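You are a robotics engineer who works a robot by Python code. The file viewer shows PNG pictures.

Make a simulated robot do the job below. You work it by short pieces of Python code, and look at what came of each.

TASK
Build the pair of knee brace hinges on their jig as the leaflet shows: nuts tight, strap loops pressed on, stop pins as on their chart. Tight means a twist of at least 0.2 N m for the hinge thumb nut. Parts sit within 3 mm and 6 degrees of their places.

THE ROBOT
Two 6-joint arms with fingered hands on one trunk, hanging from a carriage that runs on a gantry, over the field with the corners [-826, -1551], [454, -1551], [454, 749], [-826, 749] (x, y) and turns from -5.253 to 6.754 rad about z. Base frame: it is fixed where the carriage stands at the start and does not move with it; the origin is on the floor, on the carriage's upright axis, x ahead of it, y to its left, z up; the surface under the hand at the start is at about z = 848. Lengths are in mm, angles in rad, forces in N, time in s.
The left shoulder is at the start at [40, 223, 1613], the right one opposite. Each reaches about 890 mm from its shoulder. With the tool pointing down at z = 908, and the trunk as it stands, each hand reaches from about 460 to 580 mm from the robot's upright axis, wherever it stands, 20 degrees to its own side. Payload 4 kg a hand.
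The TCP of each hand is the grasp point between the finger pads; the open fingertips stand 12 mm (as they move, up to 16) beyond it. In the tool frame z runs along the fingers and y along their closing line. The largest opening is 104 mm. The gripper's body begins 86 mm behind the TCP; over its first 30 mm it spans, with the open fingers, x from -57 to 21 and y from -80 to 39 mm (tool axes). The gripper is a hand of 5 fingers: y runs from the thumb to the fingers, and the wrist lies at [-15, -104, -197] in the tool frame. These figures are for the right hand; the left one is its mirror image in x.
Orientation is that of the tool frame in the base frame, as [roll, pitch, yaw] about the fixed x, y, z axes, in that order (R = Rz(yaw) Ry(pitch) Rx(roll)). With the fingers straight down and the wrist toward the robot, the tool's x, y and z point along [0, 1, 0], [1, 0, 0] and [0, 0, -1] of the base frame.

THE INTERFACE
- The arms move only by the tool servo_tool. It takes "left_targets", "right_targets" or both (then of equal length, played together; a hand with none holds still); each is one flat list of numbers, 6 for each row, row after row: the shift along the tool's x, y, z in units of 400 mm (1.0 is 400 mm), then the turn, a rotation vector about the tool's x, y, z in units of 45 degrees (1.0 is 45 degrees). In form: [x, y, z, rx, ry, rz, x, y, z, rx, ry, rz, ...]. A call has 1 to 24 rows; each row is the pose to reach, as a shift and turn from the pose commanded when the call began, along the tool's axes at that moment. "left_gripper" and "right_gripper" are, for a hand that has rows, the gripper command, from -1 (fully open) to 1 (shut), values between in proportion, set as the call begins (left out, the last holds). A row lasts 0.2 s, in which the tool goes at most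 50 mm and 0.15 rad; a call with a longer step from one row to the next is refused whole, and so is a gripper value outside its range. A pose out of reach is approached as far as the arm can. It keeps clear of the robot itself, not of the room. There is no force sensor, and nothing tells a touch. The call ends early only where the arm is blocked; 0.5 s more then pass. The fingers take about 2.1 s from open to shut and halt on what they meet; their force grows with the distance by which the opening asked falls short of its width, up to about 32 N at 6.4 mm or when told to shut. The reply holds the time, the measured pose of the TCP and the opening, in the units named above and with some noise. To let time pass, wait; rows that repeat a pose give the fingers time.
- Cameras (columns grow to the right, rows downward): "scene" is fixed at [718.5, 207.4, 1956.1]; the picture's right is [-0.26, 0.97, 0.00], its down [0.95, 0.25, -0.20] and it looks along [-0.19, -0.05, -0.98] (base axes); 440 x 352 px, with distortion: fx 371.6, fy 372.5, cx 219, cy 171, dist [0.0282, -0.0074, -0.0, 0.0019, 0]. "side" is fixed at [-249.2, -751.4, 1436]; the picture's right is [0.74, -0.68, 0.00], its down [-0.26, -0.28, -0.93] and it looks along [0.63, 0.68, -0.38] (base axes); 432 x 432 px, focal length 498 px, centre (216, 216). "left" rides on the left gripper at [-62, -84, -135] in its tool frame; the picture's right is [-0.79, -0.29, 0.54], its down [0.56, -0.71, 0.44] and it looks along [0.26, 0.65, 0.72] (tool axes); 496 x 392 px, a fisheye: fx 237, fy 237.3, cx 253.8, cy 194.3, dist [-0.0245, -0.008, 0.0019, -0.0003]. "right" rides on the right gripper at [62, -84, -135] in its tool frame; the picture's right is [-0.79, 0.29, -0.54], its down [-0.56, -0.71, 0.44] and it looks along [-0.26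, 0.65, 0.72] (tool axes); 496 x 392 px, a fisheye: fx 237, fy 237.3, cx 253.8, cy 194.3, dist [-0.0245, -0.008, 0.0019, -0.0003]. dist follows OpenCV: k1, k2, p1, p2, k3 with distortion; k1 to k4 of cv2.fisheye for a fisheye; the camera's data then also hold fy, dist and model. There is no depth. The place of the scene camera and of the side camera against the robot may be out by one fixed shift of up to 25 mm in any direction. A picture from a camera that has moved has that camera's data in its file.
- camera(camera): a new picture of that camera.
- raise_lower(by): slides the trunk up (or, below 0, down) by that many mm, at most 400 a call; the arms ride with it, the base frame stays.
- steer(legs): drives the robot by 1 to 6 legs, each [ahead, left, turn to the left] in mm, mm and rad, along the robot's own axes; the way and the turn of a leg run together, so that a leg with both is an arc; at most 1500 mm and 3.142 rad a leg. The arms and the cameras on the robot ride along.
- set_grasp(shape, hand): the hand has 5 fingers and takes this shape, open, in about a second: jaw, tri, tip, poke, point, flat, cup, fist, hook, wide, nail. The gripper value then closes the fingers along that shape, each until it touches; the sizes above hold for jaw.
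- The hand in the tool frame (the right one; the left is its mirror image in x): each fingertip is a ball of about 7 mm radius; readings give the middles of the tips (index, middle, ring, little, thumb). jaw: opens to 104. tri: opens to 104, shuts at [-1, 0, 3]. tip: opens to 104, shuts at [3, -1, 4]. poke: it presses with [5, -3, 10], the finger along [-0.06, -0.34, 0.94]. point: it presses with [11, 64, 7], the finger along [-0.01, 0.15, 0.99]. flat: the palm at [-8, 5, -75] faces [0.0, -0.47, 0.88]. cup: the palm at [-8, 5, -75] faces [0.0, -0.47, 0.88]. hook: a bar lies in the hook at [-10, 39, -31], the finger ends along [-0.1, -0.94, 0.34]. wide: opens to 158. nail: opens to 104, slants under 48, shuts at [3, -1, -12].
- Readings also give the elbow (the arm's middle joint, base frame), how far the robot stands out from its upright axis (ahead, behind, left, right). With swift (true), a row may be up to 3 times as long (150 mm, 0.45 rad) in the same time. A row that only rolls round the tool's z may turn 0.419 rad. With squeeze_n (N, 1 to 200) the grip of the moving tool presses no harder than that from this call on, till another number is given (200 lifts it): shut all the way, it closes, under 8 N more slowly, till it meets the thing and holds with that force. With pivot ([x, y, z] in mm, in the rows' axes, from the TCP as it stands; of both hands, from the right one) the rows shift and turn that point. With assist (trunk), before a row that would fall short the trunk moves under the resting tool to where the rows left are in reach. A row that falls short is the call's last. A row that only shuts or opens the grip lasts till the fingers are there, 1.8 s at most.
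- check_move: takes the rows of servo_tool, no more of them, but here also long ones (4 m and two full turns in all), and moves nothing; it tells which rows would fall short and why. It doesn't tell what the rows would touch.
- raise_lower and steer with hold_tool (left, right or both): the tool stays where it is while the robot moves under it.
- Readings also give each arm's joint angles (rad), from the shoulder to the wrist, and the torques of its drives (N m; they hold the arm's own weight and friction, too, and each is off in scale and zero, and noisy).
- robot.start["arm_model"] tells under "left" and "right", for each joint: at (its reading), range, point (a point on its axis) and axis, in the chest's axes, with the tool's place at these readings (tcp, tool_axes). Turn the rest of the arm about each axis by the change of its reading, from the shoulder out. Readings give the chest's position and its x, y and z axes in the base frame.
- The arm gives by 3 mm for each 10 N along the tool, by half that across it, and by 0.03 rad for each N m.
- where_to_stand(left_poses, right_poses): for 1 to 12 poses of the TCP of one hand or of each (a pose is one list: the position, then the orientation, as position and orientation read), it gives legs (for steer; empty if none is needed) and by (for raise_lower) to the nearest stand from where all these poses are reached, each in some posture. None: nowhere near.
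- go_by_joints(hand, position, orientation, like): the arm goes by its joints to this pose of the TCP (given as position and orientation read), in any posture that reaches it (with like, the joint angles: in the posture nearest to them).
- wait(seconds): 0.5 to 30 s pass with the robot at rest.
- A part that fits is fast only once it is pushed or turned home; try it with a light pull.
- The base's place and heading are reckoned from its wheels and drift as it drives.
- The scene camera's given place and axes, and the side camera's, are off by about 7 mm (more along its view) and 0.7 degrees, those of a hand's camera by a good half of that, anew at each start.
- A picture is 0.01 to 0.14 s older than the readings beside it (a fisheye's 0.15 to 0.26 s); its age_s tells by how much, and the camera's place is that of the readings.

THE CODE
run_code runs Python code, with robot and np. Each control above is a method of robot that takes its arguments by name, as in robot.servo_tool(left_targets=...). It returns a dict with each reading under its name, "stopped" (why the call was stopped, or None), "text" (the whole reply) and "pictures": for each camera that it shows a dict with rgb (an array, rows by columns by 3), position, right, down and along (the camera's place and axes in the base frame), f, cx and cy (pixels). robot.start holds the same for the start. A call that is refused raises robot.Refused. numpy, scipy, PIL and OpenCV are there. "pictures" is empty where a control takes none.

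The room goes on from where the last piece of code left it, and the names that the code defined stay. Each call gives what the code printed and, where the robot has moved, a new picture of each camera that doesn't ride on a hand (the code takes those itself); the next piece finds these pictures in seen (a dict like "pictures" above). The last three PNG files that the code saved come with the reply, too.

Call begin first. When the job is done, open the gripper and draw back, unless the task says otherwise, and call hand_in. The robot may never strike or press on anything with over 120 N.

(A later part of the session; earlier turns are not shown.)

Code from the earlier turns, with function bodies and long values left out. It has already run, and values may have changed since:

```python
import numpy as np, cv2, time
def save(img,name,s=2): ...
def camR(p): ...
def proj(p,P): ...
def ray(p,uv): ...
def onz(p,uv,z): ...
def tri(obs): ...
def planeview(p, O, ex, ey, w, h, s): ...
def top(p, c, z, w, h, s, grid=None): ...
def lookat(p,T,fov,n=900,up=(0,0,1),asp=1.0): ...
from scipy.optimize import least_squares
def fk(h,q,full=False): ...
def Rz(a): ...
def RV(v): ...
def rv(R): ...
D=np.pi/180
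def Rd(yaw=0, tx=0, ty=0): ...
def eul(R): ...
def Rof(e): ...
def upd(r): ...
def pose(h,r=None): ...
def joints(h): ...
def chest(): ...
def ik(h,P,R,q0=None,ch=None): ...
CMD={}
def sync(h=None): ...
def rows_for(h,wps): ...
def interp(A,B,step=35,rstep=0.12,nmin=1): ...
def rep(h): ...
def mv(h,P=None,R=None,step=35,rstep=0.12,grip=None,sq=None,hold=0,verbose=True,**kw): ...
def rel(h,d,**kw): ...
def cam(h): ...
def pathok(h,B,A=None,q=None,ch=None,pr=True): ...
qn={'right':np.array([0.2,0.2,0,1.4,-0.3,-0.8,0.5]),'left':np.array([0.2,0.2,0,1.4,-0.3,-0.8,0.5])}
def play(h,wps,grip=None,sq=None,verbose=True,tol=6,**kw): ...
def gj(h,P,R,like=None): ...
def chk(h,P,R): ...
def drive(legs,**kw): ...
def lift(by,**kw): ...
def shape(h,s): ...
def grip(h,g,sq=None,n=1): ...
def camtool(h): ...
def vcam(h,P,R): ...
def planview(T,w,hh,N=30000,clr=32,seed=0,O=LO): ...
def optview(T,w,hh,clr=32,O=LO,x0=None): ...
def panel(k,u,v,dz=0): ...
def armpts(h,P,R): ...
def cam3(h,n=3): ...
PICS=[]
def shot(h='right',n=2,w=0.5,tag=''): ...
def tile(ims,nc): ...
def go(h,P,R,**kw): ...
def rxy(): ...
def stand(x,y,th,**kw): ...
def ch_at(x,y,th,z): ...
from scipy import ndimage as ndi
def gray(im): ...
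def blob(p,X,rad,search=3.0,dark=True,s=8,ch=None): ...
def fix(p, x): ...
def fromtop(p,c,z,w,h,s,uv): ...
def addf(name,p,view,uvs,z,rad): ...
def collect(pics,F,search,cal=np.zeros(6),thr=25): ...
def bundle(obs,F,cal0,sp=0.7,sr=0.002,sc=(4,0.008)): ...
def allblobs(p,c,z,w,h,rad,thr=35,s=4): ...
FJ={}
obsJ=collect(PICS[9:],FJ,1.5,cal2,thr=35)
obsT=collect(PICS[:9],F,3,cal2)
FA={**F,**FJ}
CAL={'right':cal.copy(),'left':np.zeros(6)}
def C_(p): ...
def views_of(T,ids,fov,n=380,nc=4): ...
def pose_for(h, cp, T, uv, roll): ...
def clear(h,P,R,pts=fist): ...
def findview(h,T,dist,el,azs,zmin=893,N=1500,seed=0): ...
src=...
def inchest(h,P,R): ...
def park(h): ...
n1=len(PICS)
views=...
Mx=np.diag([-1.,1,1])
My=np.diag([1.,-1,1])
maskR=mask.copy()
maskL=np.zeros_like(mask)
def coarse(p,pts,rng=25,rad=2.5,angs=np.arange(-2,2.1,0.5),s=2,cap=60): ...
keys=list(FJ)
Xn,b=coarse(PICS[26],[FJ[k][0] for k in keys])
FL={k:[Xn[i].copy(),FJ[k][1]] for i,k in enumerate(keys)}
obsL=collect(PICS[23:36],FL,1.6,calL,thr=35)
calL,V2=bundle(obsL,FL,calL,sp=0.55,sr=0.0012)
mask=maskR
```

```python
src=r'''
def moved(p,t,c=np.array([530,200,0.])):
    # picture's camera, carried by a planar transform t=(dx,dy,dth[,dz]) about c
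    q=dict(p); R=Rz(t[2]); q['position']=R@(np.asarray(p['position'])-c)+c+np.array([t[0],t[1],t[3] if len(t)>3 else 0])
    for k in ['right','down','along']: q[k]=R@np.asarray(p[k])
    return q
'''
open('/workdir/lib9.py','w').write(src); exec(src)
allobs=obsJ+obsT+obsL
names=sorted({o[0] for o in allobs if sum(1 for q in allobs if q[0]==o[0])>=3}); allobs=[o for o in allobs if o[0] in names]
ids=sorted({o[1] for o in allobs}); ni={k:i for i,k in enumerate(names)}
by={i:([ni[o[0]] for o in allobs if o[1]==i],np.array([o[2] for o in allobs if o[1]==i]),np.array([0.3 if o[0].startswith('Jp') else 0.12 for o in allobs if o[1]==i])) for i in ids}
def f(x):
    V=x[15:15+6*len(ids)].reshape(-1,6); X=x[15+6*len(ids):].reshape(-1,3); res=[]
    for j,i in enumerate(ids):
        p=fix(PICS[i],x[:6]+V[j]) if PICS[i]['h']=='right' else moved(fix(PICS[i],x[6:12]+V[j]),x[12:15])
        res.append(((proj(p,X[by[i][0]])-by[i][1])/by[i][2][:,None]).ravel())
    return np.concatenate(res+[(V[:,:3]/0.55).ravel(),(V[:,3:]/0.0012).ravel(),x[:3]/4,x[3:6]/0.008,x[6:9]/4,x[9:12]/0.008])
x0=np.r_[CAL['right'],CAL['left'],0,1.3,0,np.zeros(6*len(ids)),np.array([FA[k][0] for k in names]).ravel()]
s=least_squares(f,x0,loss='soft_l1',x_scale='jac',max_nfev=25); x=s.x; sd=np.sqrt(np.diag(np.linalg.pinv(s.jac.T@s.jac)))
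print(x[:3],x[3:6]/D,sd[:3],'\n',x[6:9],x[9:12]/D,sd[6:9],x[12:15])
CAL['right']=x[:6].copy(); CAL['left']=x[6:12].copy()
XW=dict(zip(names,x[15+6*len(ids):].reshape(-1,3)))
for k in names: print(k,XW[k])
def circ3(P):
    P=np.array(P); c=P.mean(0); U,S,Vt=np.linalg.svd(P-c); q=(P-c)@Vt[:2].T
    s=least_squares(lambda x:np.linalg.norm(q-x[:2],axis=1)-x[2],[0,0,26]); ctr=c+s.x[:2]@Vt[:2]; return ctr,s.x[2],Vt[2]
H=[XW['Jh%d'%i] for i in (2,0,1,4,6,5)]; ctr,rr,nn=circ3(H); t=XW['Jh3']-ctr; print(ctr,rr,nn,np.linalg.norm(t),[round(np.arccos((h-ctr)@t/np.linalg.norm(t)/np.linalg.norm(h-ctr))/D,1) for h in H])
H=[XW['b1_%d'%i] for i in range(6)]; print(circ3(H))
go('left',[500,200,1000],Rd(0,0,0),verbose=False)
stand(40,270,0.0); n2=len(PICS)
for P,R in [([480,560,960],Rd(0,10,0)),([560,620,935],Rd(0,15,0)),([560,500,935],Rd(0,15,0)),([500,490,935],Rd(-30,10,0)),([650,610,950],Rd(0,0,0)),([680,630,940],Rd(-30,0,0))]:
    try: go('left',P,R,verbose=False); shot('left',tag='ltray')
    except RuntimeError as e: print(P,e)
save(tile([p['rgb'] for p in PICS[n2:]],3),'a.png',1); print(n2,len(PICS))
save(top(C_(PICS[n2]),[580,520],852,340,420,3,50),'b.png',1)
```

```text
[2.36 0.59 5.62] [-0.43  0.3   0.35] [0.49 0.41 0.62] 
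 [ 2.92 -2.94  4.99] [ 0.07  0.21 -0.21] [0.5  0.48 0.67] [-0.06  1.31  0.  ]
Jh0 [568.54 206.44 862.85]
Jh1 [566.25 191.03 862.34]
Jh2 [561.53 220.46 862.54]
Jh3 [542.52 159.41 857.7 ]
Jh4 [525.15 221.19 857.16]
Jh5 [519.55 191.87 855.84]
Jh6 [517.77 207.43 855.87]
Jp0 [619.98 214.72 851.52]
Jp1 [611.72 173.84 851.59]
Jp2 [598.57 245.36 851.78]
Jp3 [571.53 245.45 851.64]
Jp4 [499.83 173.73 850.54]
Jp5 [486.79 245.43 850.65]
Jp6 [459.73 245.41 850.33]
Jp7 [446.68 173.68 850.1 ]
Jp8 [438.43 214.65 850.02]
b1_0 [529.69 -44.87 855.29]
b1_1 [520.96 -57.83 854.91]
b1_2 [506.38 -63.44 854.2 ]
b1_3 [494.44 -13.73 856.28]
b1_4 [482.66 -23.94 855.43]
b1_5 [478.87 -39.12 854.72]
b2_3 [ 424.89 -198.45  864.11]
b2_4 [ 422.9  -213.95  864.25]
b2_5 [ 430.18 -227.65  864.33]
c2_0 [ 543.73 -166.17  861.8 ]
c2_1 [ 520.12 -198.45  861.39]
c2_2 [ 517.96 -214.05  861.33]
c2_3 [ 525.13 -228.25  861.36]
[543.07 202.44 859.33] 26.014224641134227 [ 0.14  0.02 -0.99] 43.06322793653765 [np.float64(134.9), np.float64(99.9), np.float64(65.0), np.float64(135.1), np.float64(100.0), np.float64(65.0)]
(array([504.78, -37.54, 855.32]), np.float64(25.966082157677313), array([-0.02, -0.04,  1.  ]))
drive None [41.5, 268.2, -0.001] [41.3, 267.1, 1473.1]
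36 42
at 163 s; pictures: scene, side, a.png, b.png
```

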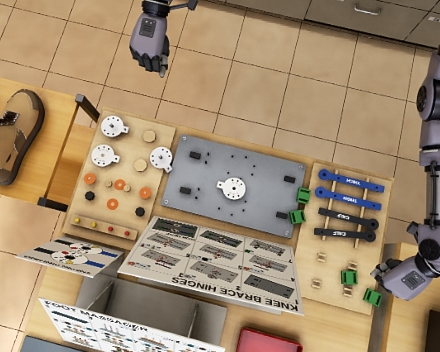

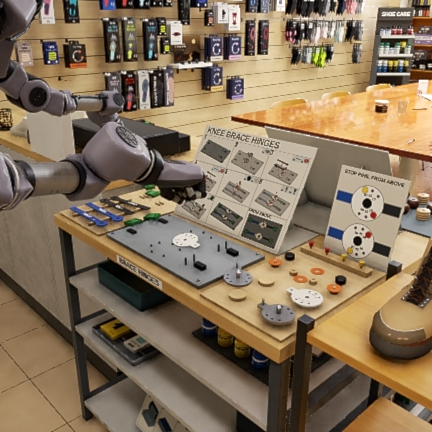

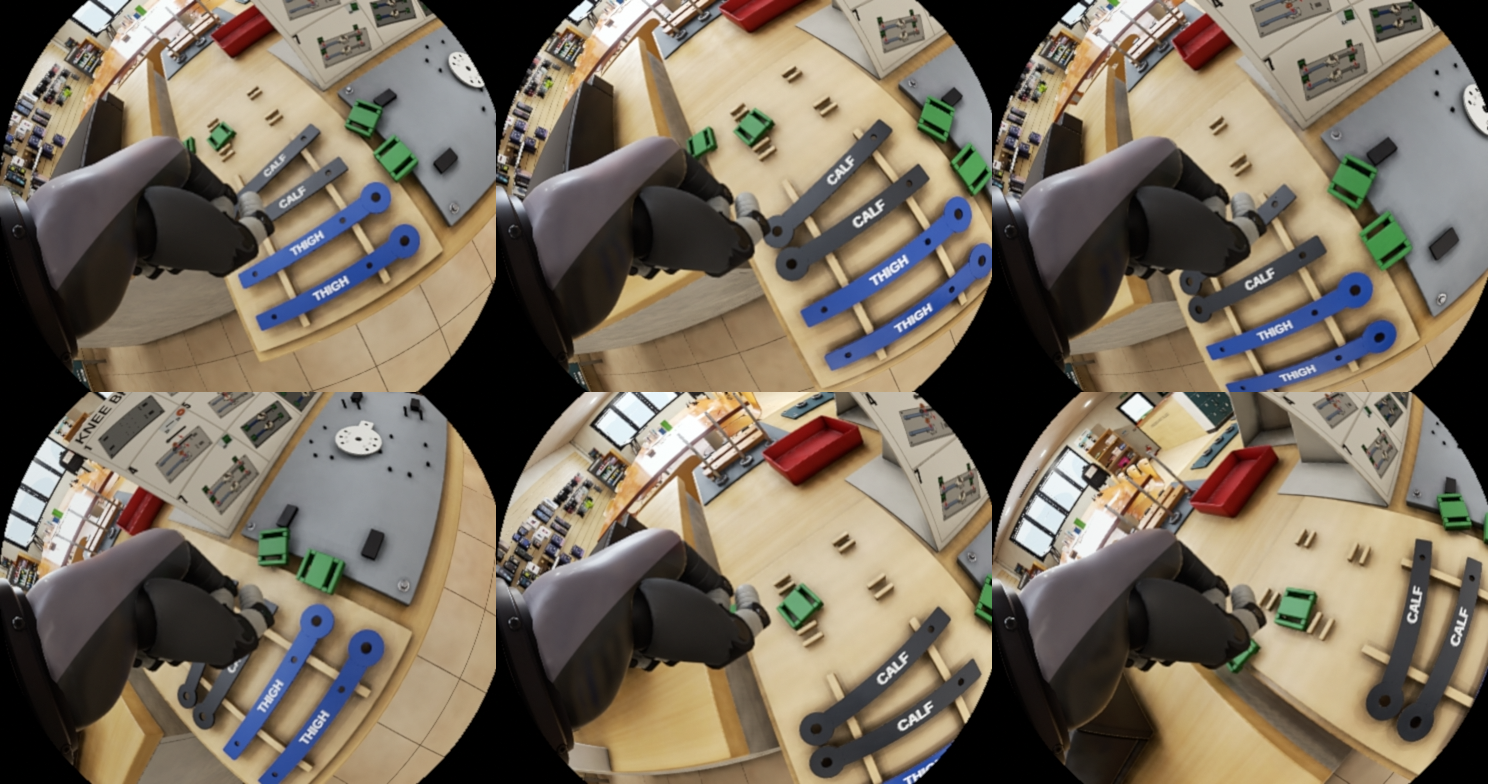

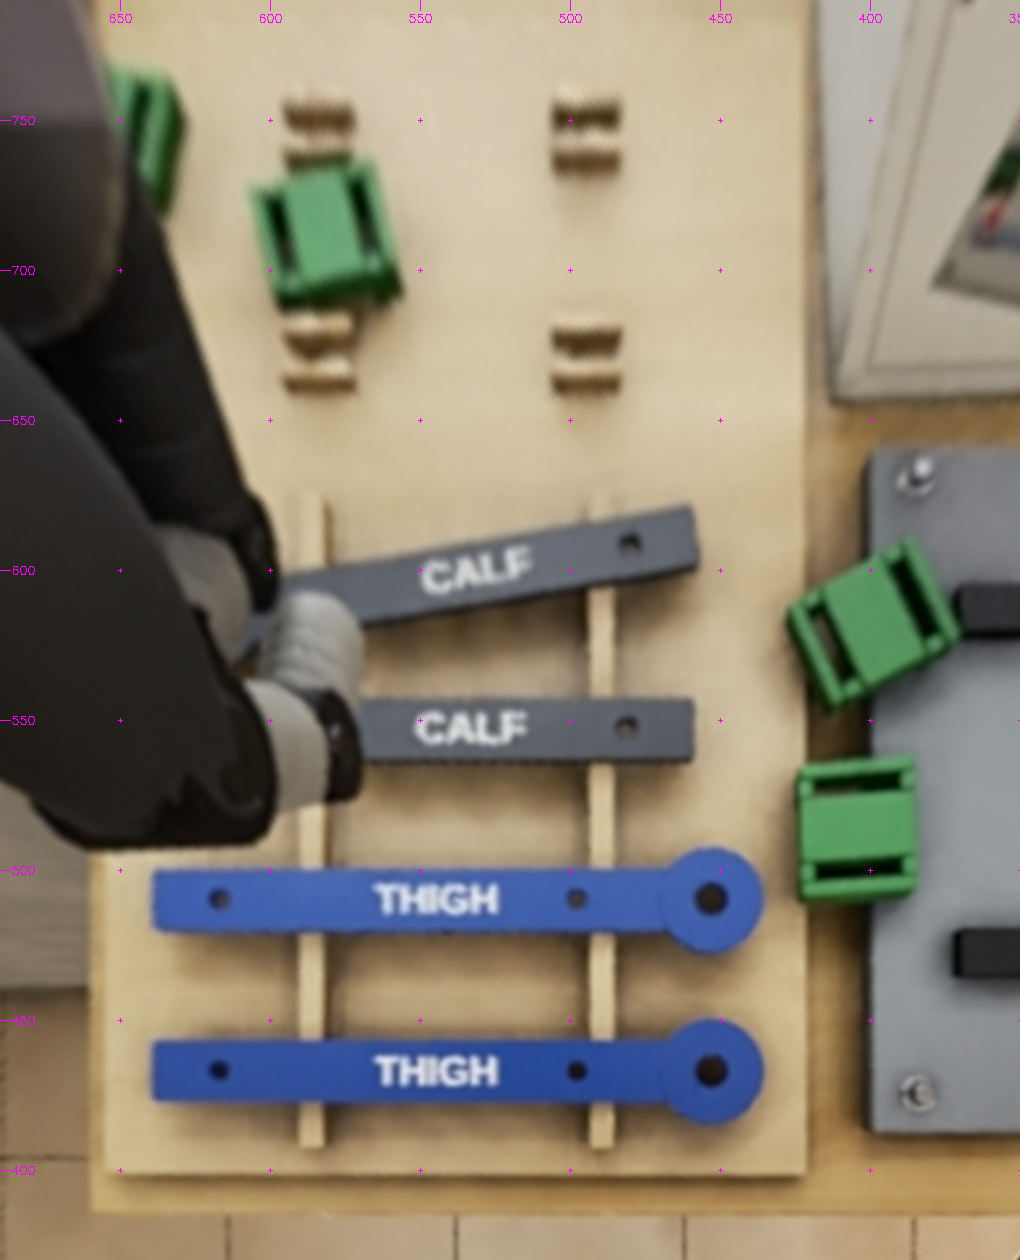

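```python
save(tile([lookat(C_(PICS[i]),[735,620,850],170,600) for i in (37,41)],2),'b.png',1)
go('left',[620,600,1030],Rd(0,0,0),verbose=False)
park('left')
TAB={}
for s in ['tip','nail','tri','jaw']:
    shape('right',s); TAB[s]=[]
    for g in [-1,-0.6,-0.3,0,0.2,0.4,0.6,0.8,1]:
        r=play('right',[CMD['right']],grip=g,verbose=False); t=np.array(r['right_fingertips']); TAB[s].append((g,r['right_width'],t))
        print(s,g,r['right_width'],'idx',t[0],'mid',t[1],'ring',t[2],'thumb',t[4])
```

```text
left at [ 342.5  599.4 1078.9] dev [0.93 2.07 0.74] rotdev(deg) [-0.01  0.32 -0.06] w 0.3 t 167.3
right tip 96.5 [[9.6, 52.9, 4.6], [-10.5, -3.5, -47.4], [-25.5, -7.5, -56.6], [-41.7, -9.5, -61.5], [4.0, -53.4, 4.2]]
tip -1 100.0 idx [11.3 55.   4.4] mid [ -9.8  -3.9 -46.7] ring [-26.5  -7.  -55.3] thumb [  0.5 -60.5   0.5]
tip -0.6 83.0 idx [10.  45.8  4.9] mid [ -9.9  -4.2 -47.9] ring [-26.5  -7.  -55.3] thumb [ -0.2 -47.2   3.9]
tip -0.3 71.0 idx [ 8.7 39.9  5.1] mid [ -9.7  -4.1 -47.3] ring [-25.5  -7.8 -55.3] thumb [ -0.1 -42.2   2.3]
tip 0 51.0 idx [ 7.4 31.4  4.3] mid [ -9.7  -4.1 -47.3] ring [-26.   -6.9 -54.2] thumb [  0.1 -33.6   3.2]
tip 0.2 39.8 idx [ 8.  27.5  4.4] mid [ -9.7  -4.1 -47.3] ring [-26.   -6.9 -54.2] thumb [  0.  -28.7   2.8]
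tip 0.4 31.0 idx [ 6.7 21.7  4.5] mid [ -9.7  -4.1 -47.3] ring [-26.   -6.9 -54.2] thumb [  0.2 -22.9   3.3]
tip 0.6 22.0 idx [ 7.9 17.4  4.1] mid [ -9.7  -4.1 -47.3] ring [-26.   -6.9 -54.2] thumb [ -0.1 -18.2   3.2]
tip 0.8 6.9 idx [6.5 9.3 3.9] mid [ -9.7  -3.6 -47.9] ring [-25.5  -7.5 -56.5] thumb [-1.2 -9.   1.1]
tip 1 0.0 idx [6.8 0.9 3.3] mid [ -9.9  -4.4 -48.9] ring [-25.9  -7.  -56.5] thumb [-1.9 -4.4  2. ]
right nail 97.6 [[11.0, 54.4, 4.6], [-9.5, -2.7, -47.5], [-26.6, -7.0, -55.6], [-42.1, -10.3, -61.7], [-0.7, -56.2, 2.9]]
nail -1 102.2 idx [10.7 56.1  3.5] mid [ -9.5  -2.7 -47.5] ring [-25.8  -6.9 -55.1] thumb [  0.5 -58.6   1.5]
nail -0.6 81.8 idx [10.  47.   4.3] mid [ -9.5  -2.7 -47.5] ring [-25.8  -6.9 -55.1] thumb [  0.2 -49.    3.4]
nail -0.3 68.5 idx [ 9.2 35.3  2.6] mid [ -9.5  -2.7 -47.5] ring [-25.9  -6.9 -56.2] thumb [  0.1 -35.9   2.3]
nail 0 40.2 idx [ 7.6 23.6 -8.7] mid [-10.4  -4.  -49.5] ring [-25.3  -7.4 -57.2] thumb [  0.7 -24.5  -8.8]
nail 0.2 41.2 idx [  8.7  27.1 -11. ] mid [ -9.5  -4.  -47.4] ring [-25.9  -6.6 -55. ] thumb [  0.7 -28.7 -12.1]
nail 0.4 32.0 idx [  7.7  21.8 -11.7] mid [-10.2  -3.7 -48.2] ring [-25.9  -6.6 -55. ] thumb [  0.9 -24.5 -12.7]
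nail 0.6 20.3 idx [  7.3  17.3 -11.7] mid [-10.2  -4.  -47.2] ring [-25.9  -6.6 -55. ] thumb [  1.1 -19.3 -13.1]
nail 0.8 8.7 idx [  6.9  11.  -11.7] mid [-10.2  -4.  -47.2] ring [-25.9  -6.6 -55. ] thumb [  0.3 -13.  -12.7]
nail 1 0.0 idx [  6.4   1.4 -13.7] mid [ -9.3  -4.6 -49.6] ring [-25.9  -7.1 -58. ] thumb [ -0.6  -4.3 -15.4]
right tri 92.3 [[10.4, 52.1, 5.0], [-9.6, 55.9, 4.1], [-25.4, -7.3, -54.8], [-42.6, -10.0, -62.7], [0.3, -56.2, 2.3]]
tri -1 104.1 idx [11.4 58.3  3. ] mid [-10.   58.6   4. ] ring [-25.4  -7.3 -54.8] thumb [  0.  -60.4   1.9]
tri -0.6 82.2 idx [10.2 47.8  4.4] mid [-10.2  49.4   3.9] ring [-25.4  -7.3 -54.8] thumb [ -0.1 -48.7   2.4]
tri -0.3 67.3 idx [ 8.7 41.1  4.3] mid [-10.   40.8   3.5] ring [-25.4  -7.3 -54.8] thumb [  0.3 -42.2   3.2]
tri 0 50.2 idx [ 8.2 33.8  4. ] mid [-10.4  33.3   3.8] ring [-25.4  -7.3 -54.8] thumb [  0.3 -32.8   2.5]
tri 0.2 42.0 idx [ 8.4 27.9  4.4] mid [-10.2  27.5   4. ] ring [-25.4  -7.3 -54.8] thumb [ -0.2 -27.6   3. ]
tri 0.4 28.1 idx [ 8.4 22.7  4.8] mid [-9.9 22.3  3.9] ring [-25.4  -7.3 -54.8] thumb [ -0.1 -22.8   2.5]
tri 0.6 19.7 idx [ 7.4 13.5  2.2] mid [-9.8 15.4  2.9] ring [-25.9  -6.8 -56.5] thumb [  1.4 -10.8   1. ]
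tri 0.8 9.7 idx [ 6.9 13.   3.8] mid [-10.6  13.1   4. ] ring [-25.8  -7.3 -55.1] thumb [  0.4 -13.2   3.4]
tri 1 0.2 idx [6.2 5.5 3.8] mid [-9.8  3.5  1.8] ring [-25.4  -7.3 -57.1] thumb [-1.  -3.3  1.7]
right jaw 97.9 [[10.0, 53.4, 5.5], [-9.4, 56.4, 4.1], [-31.1, 53.4, 1.2], [-52.2, 44.5, -13.8], [-1.4, -53.4, 3.8]]
jaw -1 102.3 idx [10.3 54.1  4.4] mid [-10.3  59.1   3.4] ring [-30.8  58.3   0.3] thumb [ -1.3 -58.7   0.9]
jaw -0.6 86.2 idx [ 9.5 47.4  5.6] mid [-9.9 47.2  4.5] ring [-30.4  49.   -0.9] thumb [  0.  -50.3   3.5]
jaw -0.3 67.2 idx [ 9.1 40.3  3.8] mid [-9.5 41.2  3.9] ring [-28.7  41.7   0.3] thumb [ -0.5 -40.8   3. ]
jaw 0 51.4 idx [ 7.9 32.7  3.4] mid [-10.2  33.4   4. ] ring [-28.8  33.7   0.6] thumb [  0.  -34.3   3.3]
jaw 0.2 40.2 idx [ 8.1 27.5  4.7] mid [-10.7  27.8   4.6] ring [-27.5  27.5  -0.6] thumb [ -0.5 -29.6   3.1]
jaw 0.4 30.5 idx [ 8.2 22.1  3.6] mid [-10.3  22.7   4.4] ring [-27.8  22.5   0.7] thumb [ -0.2 -23.1   2.5]
jaw 0.6 19.0 idx [ 6.9 16.   4.1] mid [-9.6 17.7  3.8] ring [-27.7  17.9  -0.5] thumb [  0.1 -16.9   2.7]
jaw 0.8 12.0 idx [ 5.8 11.   2.7] mid [-10.1  11.5   3.1] ring [-27.3  12.4   0.3] thumb [ 1.3 -7.5  1.1]
jaw 1 0.0 idx [6.  4.8 2.9] mid [-9.8  3.5  3.1] ring [-26.2   3.5  -0.7] thumb [ 0.3 -2.   2.3]
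at 210 s; pictures: scene, side, b.png
```

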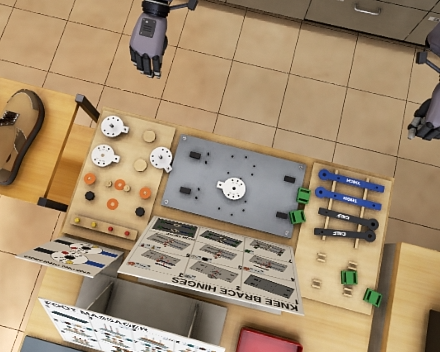

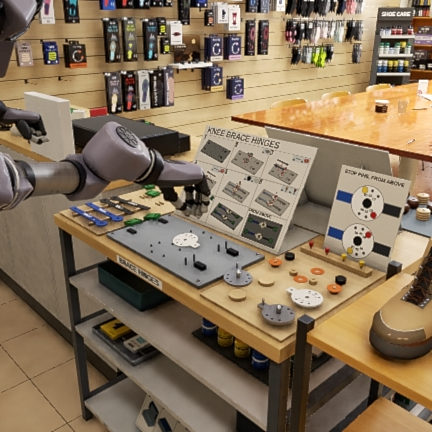

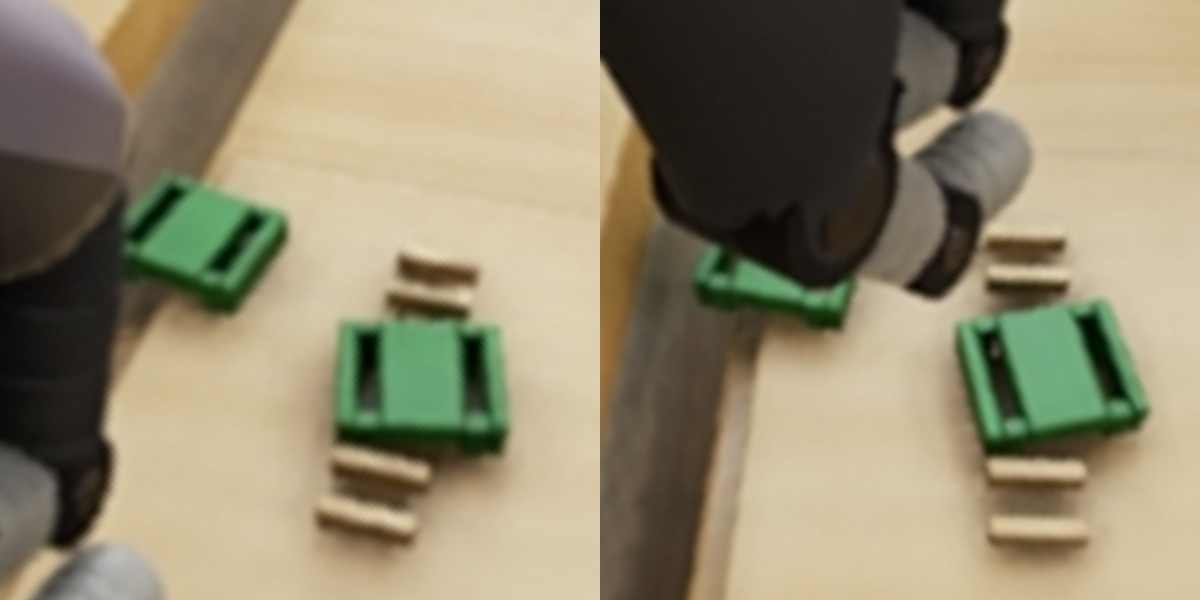

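```python
def G(w): return 1-w/52.
def setw(h,w,sq=None):
    r=play(h,[CMD[h]],grip=G(w),sq=sq,verbose=False); r=upd(robot.wait(seconds=0.5)); t=np.array(r[h+'_fingertips'])
    print(h,'w',r[h+'_width'],'idx',t[0],'mid',t[1],'thumb',t[4]); return t
def drawtips(p,s=1):
    im=cv2.resize(p['rgb'],None,fx=s,fy=s,interpolation=cv2.INTER_CUBIC); pc=C_(p); vc=fix(vcam(p['h'],np.zeros(3),np.eye(3)),CAL[p['h']])
    for t in p['tips'][[0,1,4]]:
        uv=proj(vc,t); rr=7*237/np.linalg.norm(t-vc['position']); cv2.circle(im,tuple(((uv+0.5)*s-0.5).round().astype(int)),int(rr*s),(0,255,0),1)
    uv=proj(vc,np.zeros(3)); cv2.drawMarker(im,tuple(((uv+0.5)*s-0.5).round().astype(int)),(255,0,255),0,8,1)
    return im
ims=[]
for s,ws in [('tri',[70,34,10]),('tip',[34,10]),('nail',[36])]:
    shape('right',s)
    for w in ws:
        setw('right',w); p=shot(w=0); ims.append(drawtips(p,3)[330:930,540:1040])
save(tile(ims,3),'a.png',1)
```

```text
right tri 96.9 [[9.7, 49.1, 6.7], [-10.1, 53.8, 4.4], [-26.0, -7.9, -54.0], [-42.5, -11.6, -59.4], [-0.1, -52.7, 3.7]]
right w 69.8 idx [ 9.4 42.   3.6] mid [-10.5  41.4   4.3] thumb [  0.  -43.    3.5]
right w 34.1 idx [ 8.8 24.4  3.9] mid [-9.2 24.8  3.9] thumb [ -0.5 -25.2   3. ]
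right w 9.9 idx [ 7.3 11.6  4.9] mid [-9.2 11.5  3.9] thumb [ -0.3 -12.3   2.8]
right tip 99.7 [[11.1, 57.5, 2.4], [-10.8, -1.9, -46.2], [-26.4, -7.1, -54.8], [-42.0, -10.6, -61.7], [-0.9, -59.5, 2.0]]
right w 34.8 idx [ 7.8 22.4  3.8] mid [ -9.6  -3.9 -46.7] thumb [ -0.6 -24.    2.6]
right w 8.9 idx [ 5.4 10.3  3.6] mid [ -9.6  -3.9 -46.7] thumb [  0.4 -13.    3.4]
right nail 93.0 [[11.6, 57.0, 2.3], [-9.6, -3.9, -46.7], [-26.4, -7.1, -54.8], [-41.9, -9.5, -61.8], [-0.1, -58.7, 2.8]]
right w 35.1 idx [  8.5  23.9 -11.9] mid [ -9.6  -3.9 -46.7] thumb [ -0.6 -25.8 -12.8]
at 226 s; pictures: scene, side, a.png
```

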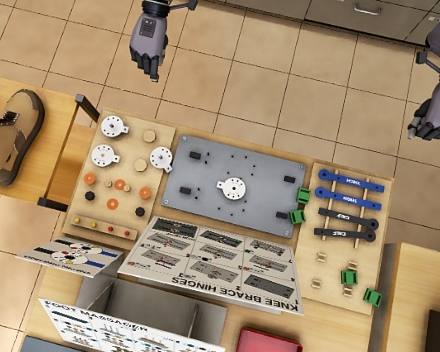

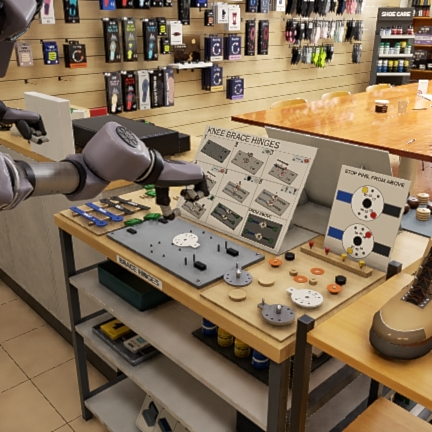

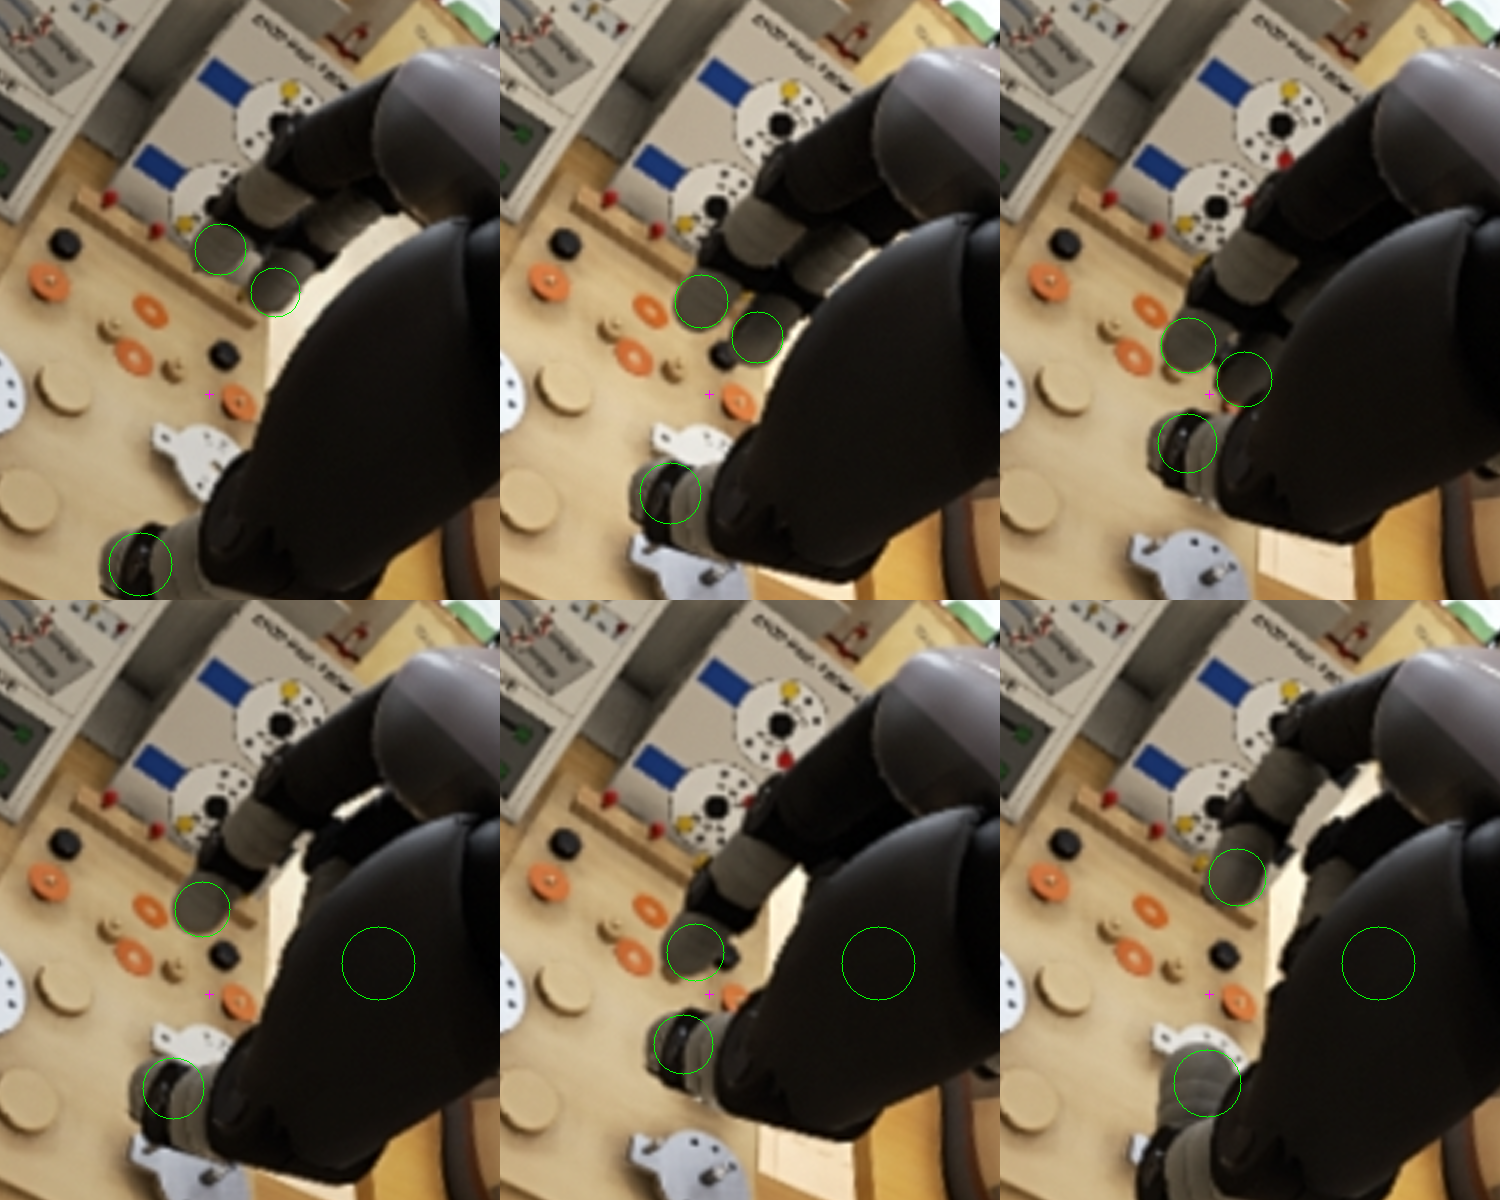

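```python
src=r'''
def circ(c,r,n=48,a0=0,a1=360):
    a=np.linspace(a0,a1,n)*D; return np.array(c,float)+r*np.stack([np.cos(a),np.sin(a),0*a],1)
def T_(x):
    # part pose: position, yaw (deg), tilt about world x,y (deg)
    return np.array(x[:3],float),RV([x[4]*D,x[5]*D,0])@Rz(x[3]*D)
def tf(T,P): return np.asarray(P,float)@T[1].T+T[0]
def inv(T): return (-T[1].T@T[0],T[1].T)
def mul(A,B): return (A[1]@B[0]+A[0],A[1]@B[1])
def X_(T):
    z=T[1][:,2]; ax=np.cross([0,0,1],z); s=np.linalg.norm(ax); v=ax/max(s,1e-12)*np.arctan2(s,z[2]); Ry=RV(v).T@T[1]
    return np.r_[T[0],np.arctan2(Ry[1,0],Ry[0,0])/D,v[:2]/D]
def zoom(p,T,fov,n=600,lines=(),asp=1.0,col=(0,255,0),gain=1.0,pts=()):
    o=np.asarray(p['position']); T=np.asarray(T,float); d=T-o; L=np.linalg.norm(d); d/=L
    ex=np.cross(d,[0,0,1.]); ex/=np.linalg.norm(ex); ey=np.cross(d,ex); s=n/fov
    im=planeview(p,T,ex,ey,fov,fov*asp,s)
    if gain!=1: im=(255*(im/255.)**(1/gain)).astype(np.uint8)
    H,W=im.shape[:2]
    def pr(P):
        Q=np.asarray(P,float)-o; k=L/(Q@d); return np.stack([(Q@ex)*k*s+(W-1)/2,(Q@ey)*k*s+(H-1)/2],-1)
    for ln in lines: cv2.polylines(im,[(pr(ln)*16).round().astype(np.int32)],False,col,1,cv2.LINE_AA,4)
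    for q in pts: cv2.circle(im,tuple(int(v) for v in (pr(q)*16).round()),24,(255,0,255),-1,cv2.LINE_AA,4)
    return im
HA=[65,100,135,-65,-100,-135]
HOLES=np.array([[26*np.cos(a*D),26*np.sin(a*D),0] for a in HA])
def disc_lines(T,th=5):
    L=[np.r_[circ([0,0,0],34,60,17.1,342.9),[[52,-10,0],[52,10,0],[32.5,10,0]]]]+[circ(h,2.6,16) for h in HOLES]
    return [tf(T,l) for l in L]
def fitholes(pics,x0,pts,rad=2.4,search=(4,2,1.5),thr=45,prior=(20,20,20,20,10,10),dark=True,ch=None,pr=True,shift=0.0):
    x=np.array(x0,float); rads=np.broadcast_to(rad,len(pts))
    for sr in search:
        ob=[]
        for p in pics:
            for k,P in enumerate(tf(T_(x),pts)):
                u=proj(p,P)
                if not(5<u[0]<490 and 5<u[1]<386) or np.hypot(u[0]-254,u[1]-194)>243: continue
                if 'occ' in p and p['occ'][int(u[1]),int(u[0])]: continue
                b=blob(p,P,rads[k],sr,dark,ch=ch)
                if b and b[1]>thr: ob.append((p,k,b[0]))
        if len(ob)<2: print('too few',len(ob)); return x,ob
        def f(y):
            Pw=tf(T_(y),pts); return np.r_[np.concatenate([(proj(p,Pw[k])-u)/0.12 for p,k,u in ob]),(y-x0)/prior]
        s=least_squares(f,x,loss='soft_l1'); x=s.x
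    if pr: print('fit',x,'n',len(ob),'rms %.2f'%(0.12*np.sqrt((s.fun[:-6]**2).mean())),'sd',np.sqrt(np.diag(np.linalg.pinv(s.jac.T@s.jac))))
    return x,ob
'''
open('/workdir/lib10.py','w').write(src); exec(src)
def Cv(i):
    p=C_(PICS[i]); p['occ']=1-(maskR if p['h']=='right' else maskL); return p
PT=[Cv(i) for i in range(9)]
xb1,_=fitholes(PT,[504.8,-37.5,855.3,47,0,0],HOLES)
xb2,_=fitholes([PT[i] for i in (0,1,2,3)],[448.5,-209.3,864.2,90,0,0],HOLES)
def base_lines(T,hp=14,hs=22,ht=17):
    return disc_lines(T)+[tf(T,l) for l in [circ([0,0,0],5),circ([0,0,hp],5),circ([0,0,hs],3),circ([43,0,ht],2.5),circ([43,0,0],2.5)]]
ims=[]
for i,xb in [(2,xb2),(3,xb2),(6,xb2),(5,xb1),(2,xb1),(0,xb1)]:
    x1,_=fitholes([PT[i]],xb,HOLES,prior=(2,2,1,1,.3,.3),pr=False); T=T_(x1)
    ims.append(zoom(PT[i],tf(T,[18,0,8]),70,500,base_lines(T)))
save(tile(ims,3),'a.png',1)
```

```text
fit [504.98 -37.32 854.35  48.12   2.56  -1.97] n 37 rms 0.44 sd [0.05 0.05 0.14 0.11 0.46 0.51]
fit [ 448.64 -209.6   863.57   90.18    0.16    0.62] n 19 rms 0.37 sd [0.06 0.07 0.14 0.16 0.47 0.34]
at 226 s; pictures: a.png
```

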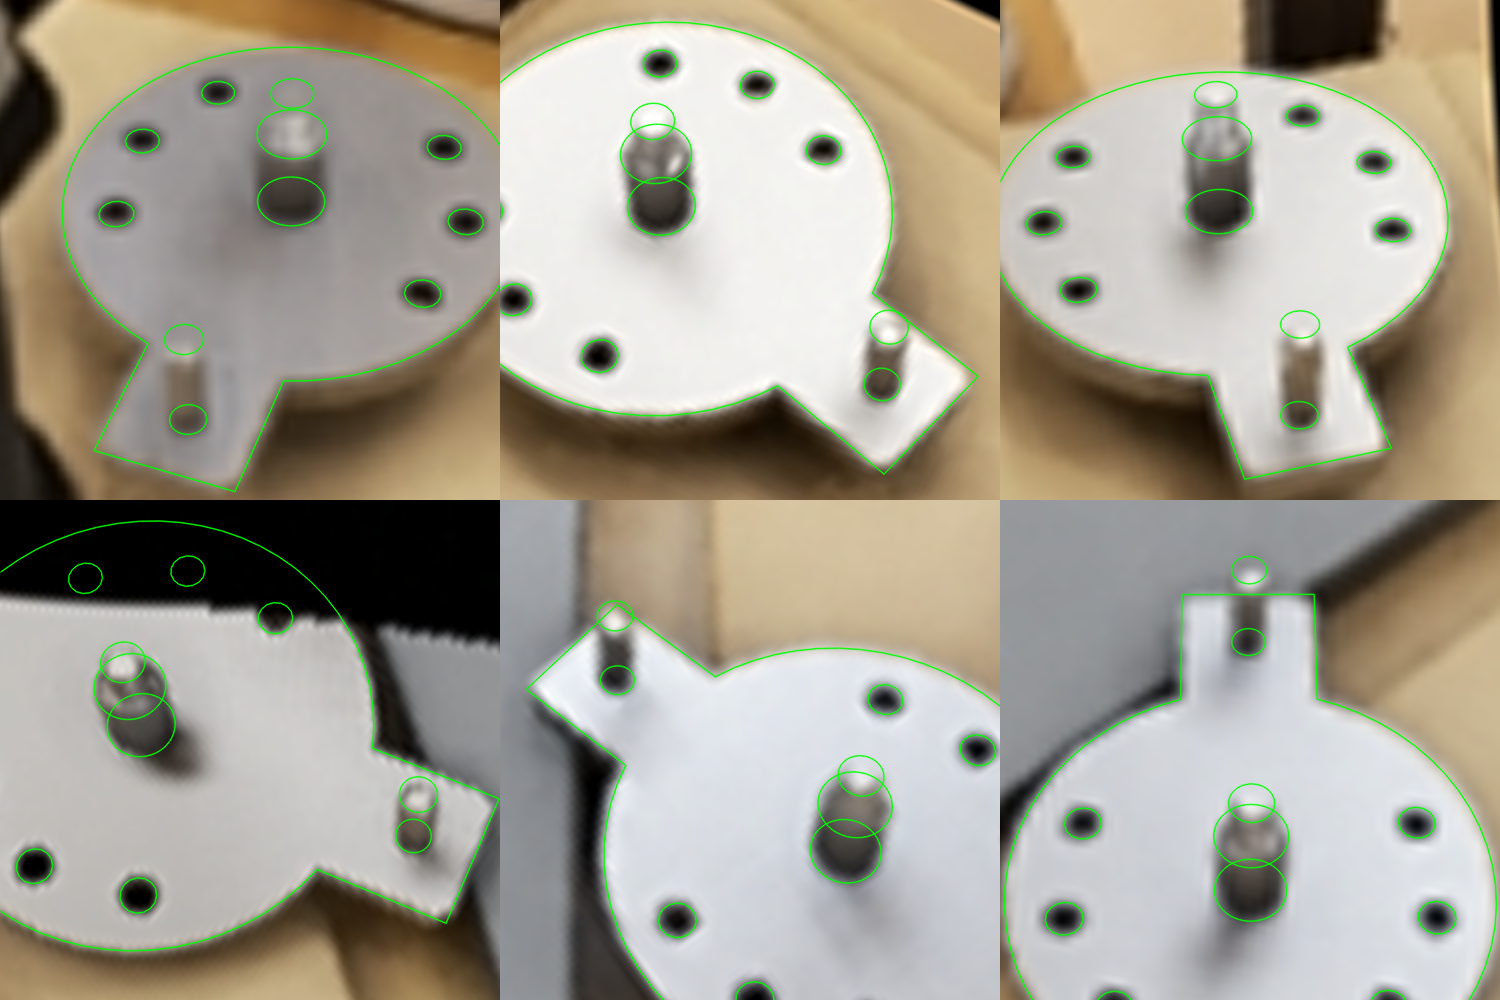

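```python
src=r'''
def setw(h,w,sq=None,pr=True):
    r=play(h,[CMD[h]],grip=1-w/52.,sq=sq,verbose=False,tol=12); r=upd(robot.wait(seconds=0.5)); t=np.array(r[h+'_fingertips'])
    if pr: print(h,'w',r[h+'_width'],'idx',t[0],'mid',t[1],'thumb',t[4])
    return t
def occ_of(p):
    # rough picture mask of the own hand
    h=p['h']; sg=1 if h=='right' else -1; vc=fix(vcam(h,np.zeros(3),np.eye(3)),CAL[h]); m=np.zeros((392,496),np.uint8)
    def caps(a,b,r0,r1):
        for t in np.linspace(0,1,12):
            X=a+(b-a)*t; uv=proj(vc,X); cv2.circle(m,tuple(int(v) for v in uv.round()),int(round((r0+(r1-r0)*t)*237/np.linalg.norm(X-vc['position']))),1,-1)
    tp=p['tips']
    for k,kn in [(0,[8*sg,35,-75]),(1,[-10*sg,38,-75]),(2,[-27*sg,35,-78])]:
        caps(tp[k],tp[k]*[1,1,0]+[0,6,-22],8.5,9.5); caps(tp[k]*[1,1,0]+[0,6,-22],np.array(kn,float),9.5,11)
    mid=tp[4]*[1,0.8,0]+[0,-8,-36]
    caps(tp[4],mid,9,10.5); caps(mid,np.array([3*sg,-38,-85.]),11,17)
    return m
def S(h='right',n=2,w=0.5,tag=''):
    p=C_(shot(h,n,w,tag)); p['occ']=occ_of(p)
    # the tool pose that goes with this picture's camera pose
    t,Rc=camtool(h); vc=fix(vcam(h,np.zeros(3),np.eye(3)),CAL[h]); R=camR(p).T@camR(vc); p['T']=(p['position']-R@vc['position'],R)
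    return p
'''
open('/workdir/lib11.py','w').write(src); exec(src)
CH=np.r_[HOLES,[[43,0,0],[0,0,0]]]; CHR=[2.4]*7+[4.6]
shape('right','tri'); setw('right',104)
stand(10,470,0)
go('right',[480,190,1020],Rd(20,0,0),verbose=False); go('right',[543,193,930],Rd(90,0,0))
p=S(); Xn,b=coarse(p,tf(T_([543,202.4,859.3,-90.7,1,-8]),CH[:7]),rng=12,cap=120); print(b)
xc,_=fitholes([p],[543+b[1],202.4+b[2],859.3,-90.7,1,-8],CH,CHR)
save(zoom(p,xc[:3],170,800,disc_lines(T_(xc))),'a.png',1); Tc=T_(xc); last=None
for d in [(0,0,0),(1,0,0),(1,0,0),(1,0,0),(-1,0,0),(-1,0,0),(0,1,0),(0,1,0),(0,-1,0),(0,-1,0),(0,0,-1),(0,0,-1),(0,0,1),(0,0,-10),(0,0,-10)]:
    rel('right',d,verbose=False); p=S(); x,_=fitholes([p],xc,CH,CHR,search=(3,1.5),pr=False,prior=(5,5,5,.05,.05,.05))
    Tt=mul(mul(Tc,inv(T_(x))),p['T']); print(d,'true-cmd',Tt[0]-CMD['right'][0],'camread-cmd',p['T'][0]-CMD['right'][0],'read-cmd',p['tool'][0]-CMD['right'][0],rv(p['T'][1]@CMD['right'][1].T)/D)
```

```text
right tri 94.8 [[10.1, 51.7, 4.3], [-10.0, 51.7, 4.9], [-26.4, -7.1, -54.8], [-41.6, -9.6, -61.1], [0.1, -57.6, 2.0]]
right w 96.7 idx [11.4 57.4  2.6] mid [-10.5  59.2   3.8] thumb [  0.2 -58.8   2. ]
drive None [11.2, 468.6, -0.005] [10.7, 467.7, 1473.0]
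right at [542.1 193.8 928.8] dev [-0.9  0.8 -1.2] rotdev(deg) [-0.15 -0.06  0.21] w 96.7 t 234.7
(np.float32(703.04285), np.float64(-0.5), np.float64(-0.5), np.float64(-0.5))
fit [542.26 201.54 859.77 -91.     1.61  -7.46] n 8 rms 0.11 sd [0.14 0.21 0.51 0.17 0.66 0.55]
(0, 0, 0) true-cmd [0.88 1.72 0.25] camread-cmd [0.82 1.55 0.49] read-cmd [-0.8  1.  -1.2] [-0.13  0.02 -0.05]
(1, 0, 0) true-cmd [0.9  2.11 0.16] camread-cmd [1.47 2.89 0.07] read-cmd [-0.4  1.   0.1] [-0.21  0.07 -0.01]
(1, 0, 0) true-cmd [0.84 2.37 0.21] camread-cmd [ 0.83  2.3  -0.62] read-cmd [ 0.8  2.  -1.3] [-0.26  0.04 -0.08]
(1, 0, 0) true-cmd [1.05 2.48 0.37] camread-cmd [0.59 2.06 0.89] read-cmd [0.9 2.3 0.6] [-0.18  0.14 -0.02]
(-1, 0, 0) true-cmd [0.84 2.16 1.32] camread-cmd [1.79 0.91 0.62] read-cmd [0.  1.1 0.2] [-0.28  0.07 -0.04]
(-1, 0, 0) true-cmd [1.35 2.11 1.21] camread-cmd [0.57 2.18 1.07] read-cmd [ 0.4  0.8 -0.1] [-0.2   0.13 -0.06]
(0, 1, 0) true-cmd [0.56 1.73 1.42] camread-cmd [0.76 2.8  0.55] read-cmd [-0.1 -0.3  0.1] [-0.21  0.04 -0.11]
(0, 1, 0) true-cmd [1.18 2.   1.18] camread-cmd [2.37 2.99 0.64] read-cmd [2.  0.8 0. ] [-0.12 -0.02 -0.01]
(0, -1, 0) true-cmd [1.57 1.65 1.04] camread-cmd [1.56 1.74 1.55] read-cmd [0.8 1.2 0. ] [-0.17  0.01 -0.05]
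(0, -1, 0) true-cmd [1.01 1.56 0.7 ] camread-cmd [0.21 1.65 0.57] read-cmd [ 0.9 -0.3  0.4] [-0.2   0.13 -0.08]
(0, 0, -1) true-cmd [0.82 1.67 0.86] camread-cmd [0.89 2.28 1.3 ] read-cmd [ 0.4 -0.1 -0.2] [-0.23 -0.03 -0.08]
(0, 0, -1) true-cmd [0.85 1.44 1.02] camread-cmd [0.98 2.61 1.13] read-cmd [0.4 0.4 1.7] [-0.13  0.07 -0.07]
(0, 0, 1) true-cmd [0.71 1.33 0.98] camread-cmd [1.15 2.27 1.73] read-cmd [ 0.6 -0.3  0.5] [-0.09  0.04 -0.03]
(0, 0, -10) true-cmd [0.73 1.37 0.47] camread-cmd [ 0.43  2.04 -0.23] read-cmd [ 1.1 -0.1 -0.5] [-0.23 -0.   -0.01]
(0, 0, -10) true-cmd [1.46 1.57 0.37] camread-cmd [1.4  1.23 1.96] read-cmd [-0.3 -0.5 -0.1] [-0.19  0.15 -0.1 ]
at 264 s; pictures: scene, side, a.png
```

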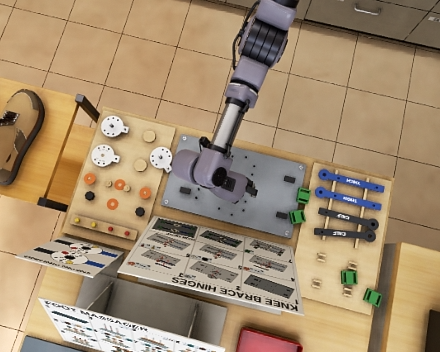

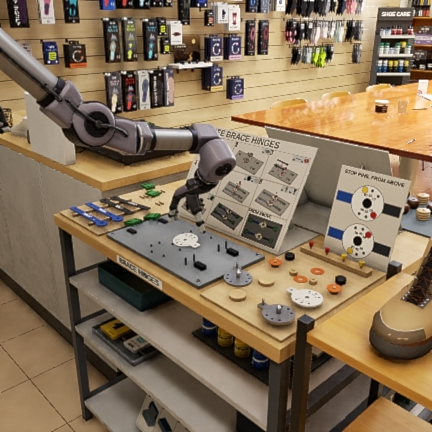

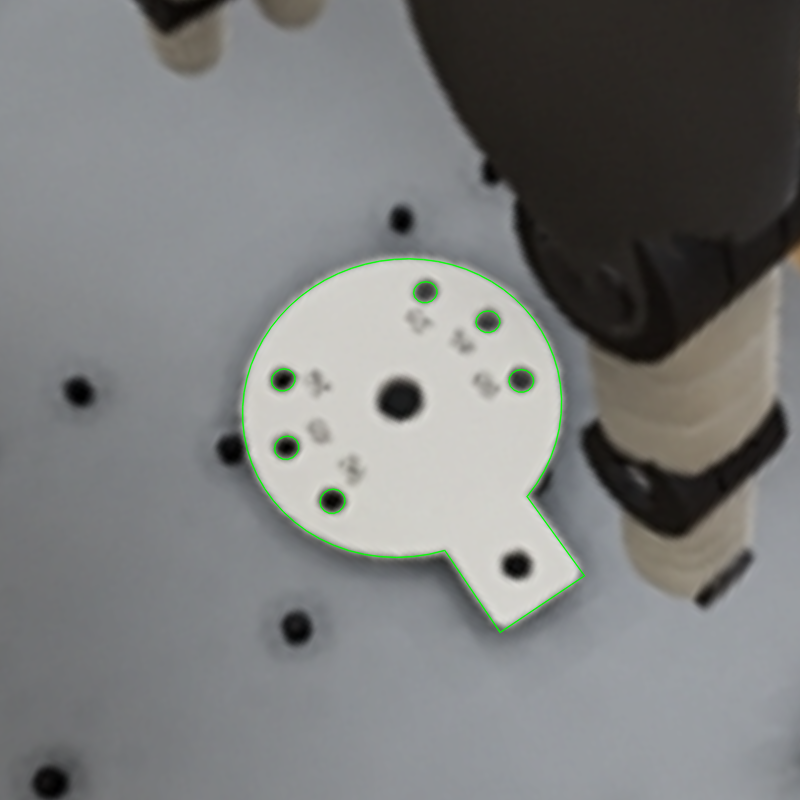

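```python
CT={}
for h in ['right','left']:
    ps=[p for p in PICS if p['h']==h]
    t=np.mean([p['tool'][1].T@(p['position']-p['tool'][0]) for p in ps],0); M=np.mean([camR(p)@p['tool'][1] for p in ps],0); U,_,Vt=np.linalg.svd(M); CT[h]=(t,U@Vt); print(h,len(ps),t,rv(CT[h][1]@camtool(h)[1].T)/D)
src=r'''
def camtool(h): return CT[h]
def togo(p,P,R=None):
    # the command that brings the tool to (P,R), given in the frame of picture p
    h=p['h']; c=p['cmd']; Pc=c[0]+(np.asarray(P,float)-p['T'][0])
    return Pc,(c[1] if R is None else R)
def tipsT(p,T=None): return tf(T or p['T'],p['tips'])
def balls(P,r=7): return [circ(c,r,24) for c in P]
'''
open('/workdir/lib12.py','w').write(src); exec(src)
p=S(); xc,_=fitholes([p],xc,CH,CHR,prior=(5,5,0.5,2,.5,.5)); Tc=T_(xc)
R=Rd(xc[3]+180,-1.5,0); c=tf(Tc,[9.4,0,0]); P=np.array([c[0],c[1],861.2+xc[2]-859.33])
Pc,Rc=togo(p,P,R); print(P,Pc)
go('right',Pc+[0,0,14],Rc); p=S(); xc,_=fitholes([p],xc,CH,CHR,prior=(5,5,0.5,2,.5,.5)); Tc=T_(xc)
print(tf(inv(Tc),tipsT(p)[[0,1,4]]),tipsT(p)[[0,1,4]])
save(zoom(p,xc[:3],170,800,disc_lines(Tc)+balls(tipsT(p)[[0,1,4]]-[0,0,14])),'a.png',1)
```

```text
right 45 [  61.9   -83.19 -135.85] [-0.03 -0.05 -0.06]
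left 19 [ -61.43  -83.47 -135.4 ] [-0.02  0.01  0.08]
fit [542.37 201.46 860.82 -90.86   2.04  -7.81] n 8 rms 0.11 sd [0.12 0.21 0.42 0.17 0.5  0.4 ]
[542.25 192.07 862.69] [540.99 191.77 861.67]
right at [540.2 192.7 875. ] dev [-0.79  0.93 -0.67] rotdev(deg) [-0.21  0.    0.08] w 96.7 t 268.3
fit [544.73 203.49 857.   -91.06   3.44  -8.4 ] n 6 rms 0.25 sd [0.17 0.32 0.47 0.26 0.7  0.39]
[[-48.22 -11.17  16.2 ]
 [-49.97  10.31  11.76]
 [ 67.86   0.67  19.8 ]] [[531.98 250.9  874.39]
 [553.91 252.42 873.22]
 [541.55 134.57 872.41]]
at 269 s; pictures: scene, side, a.png
```

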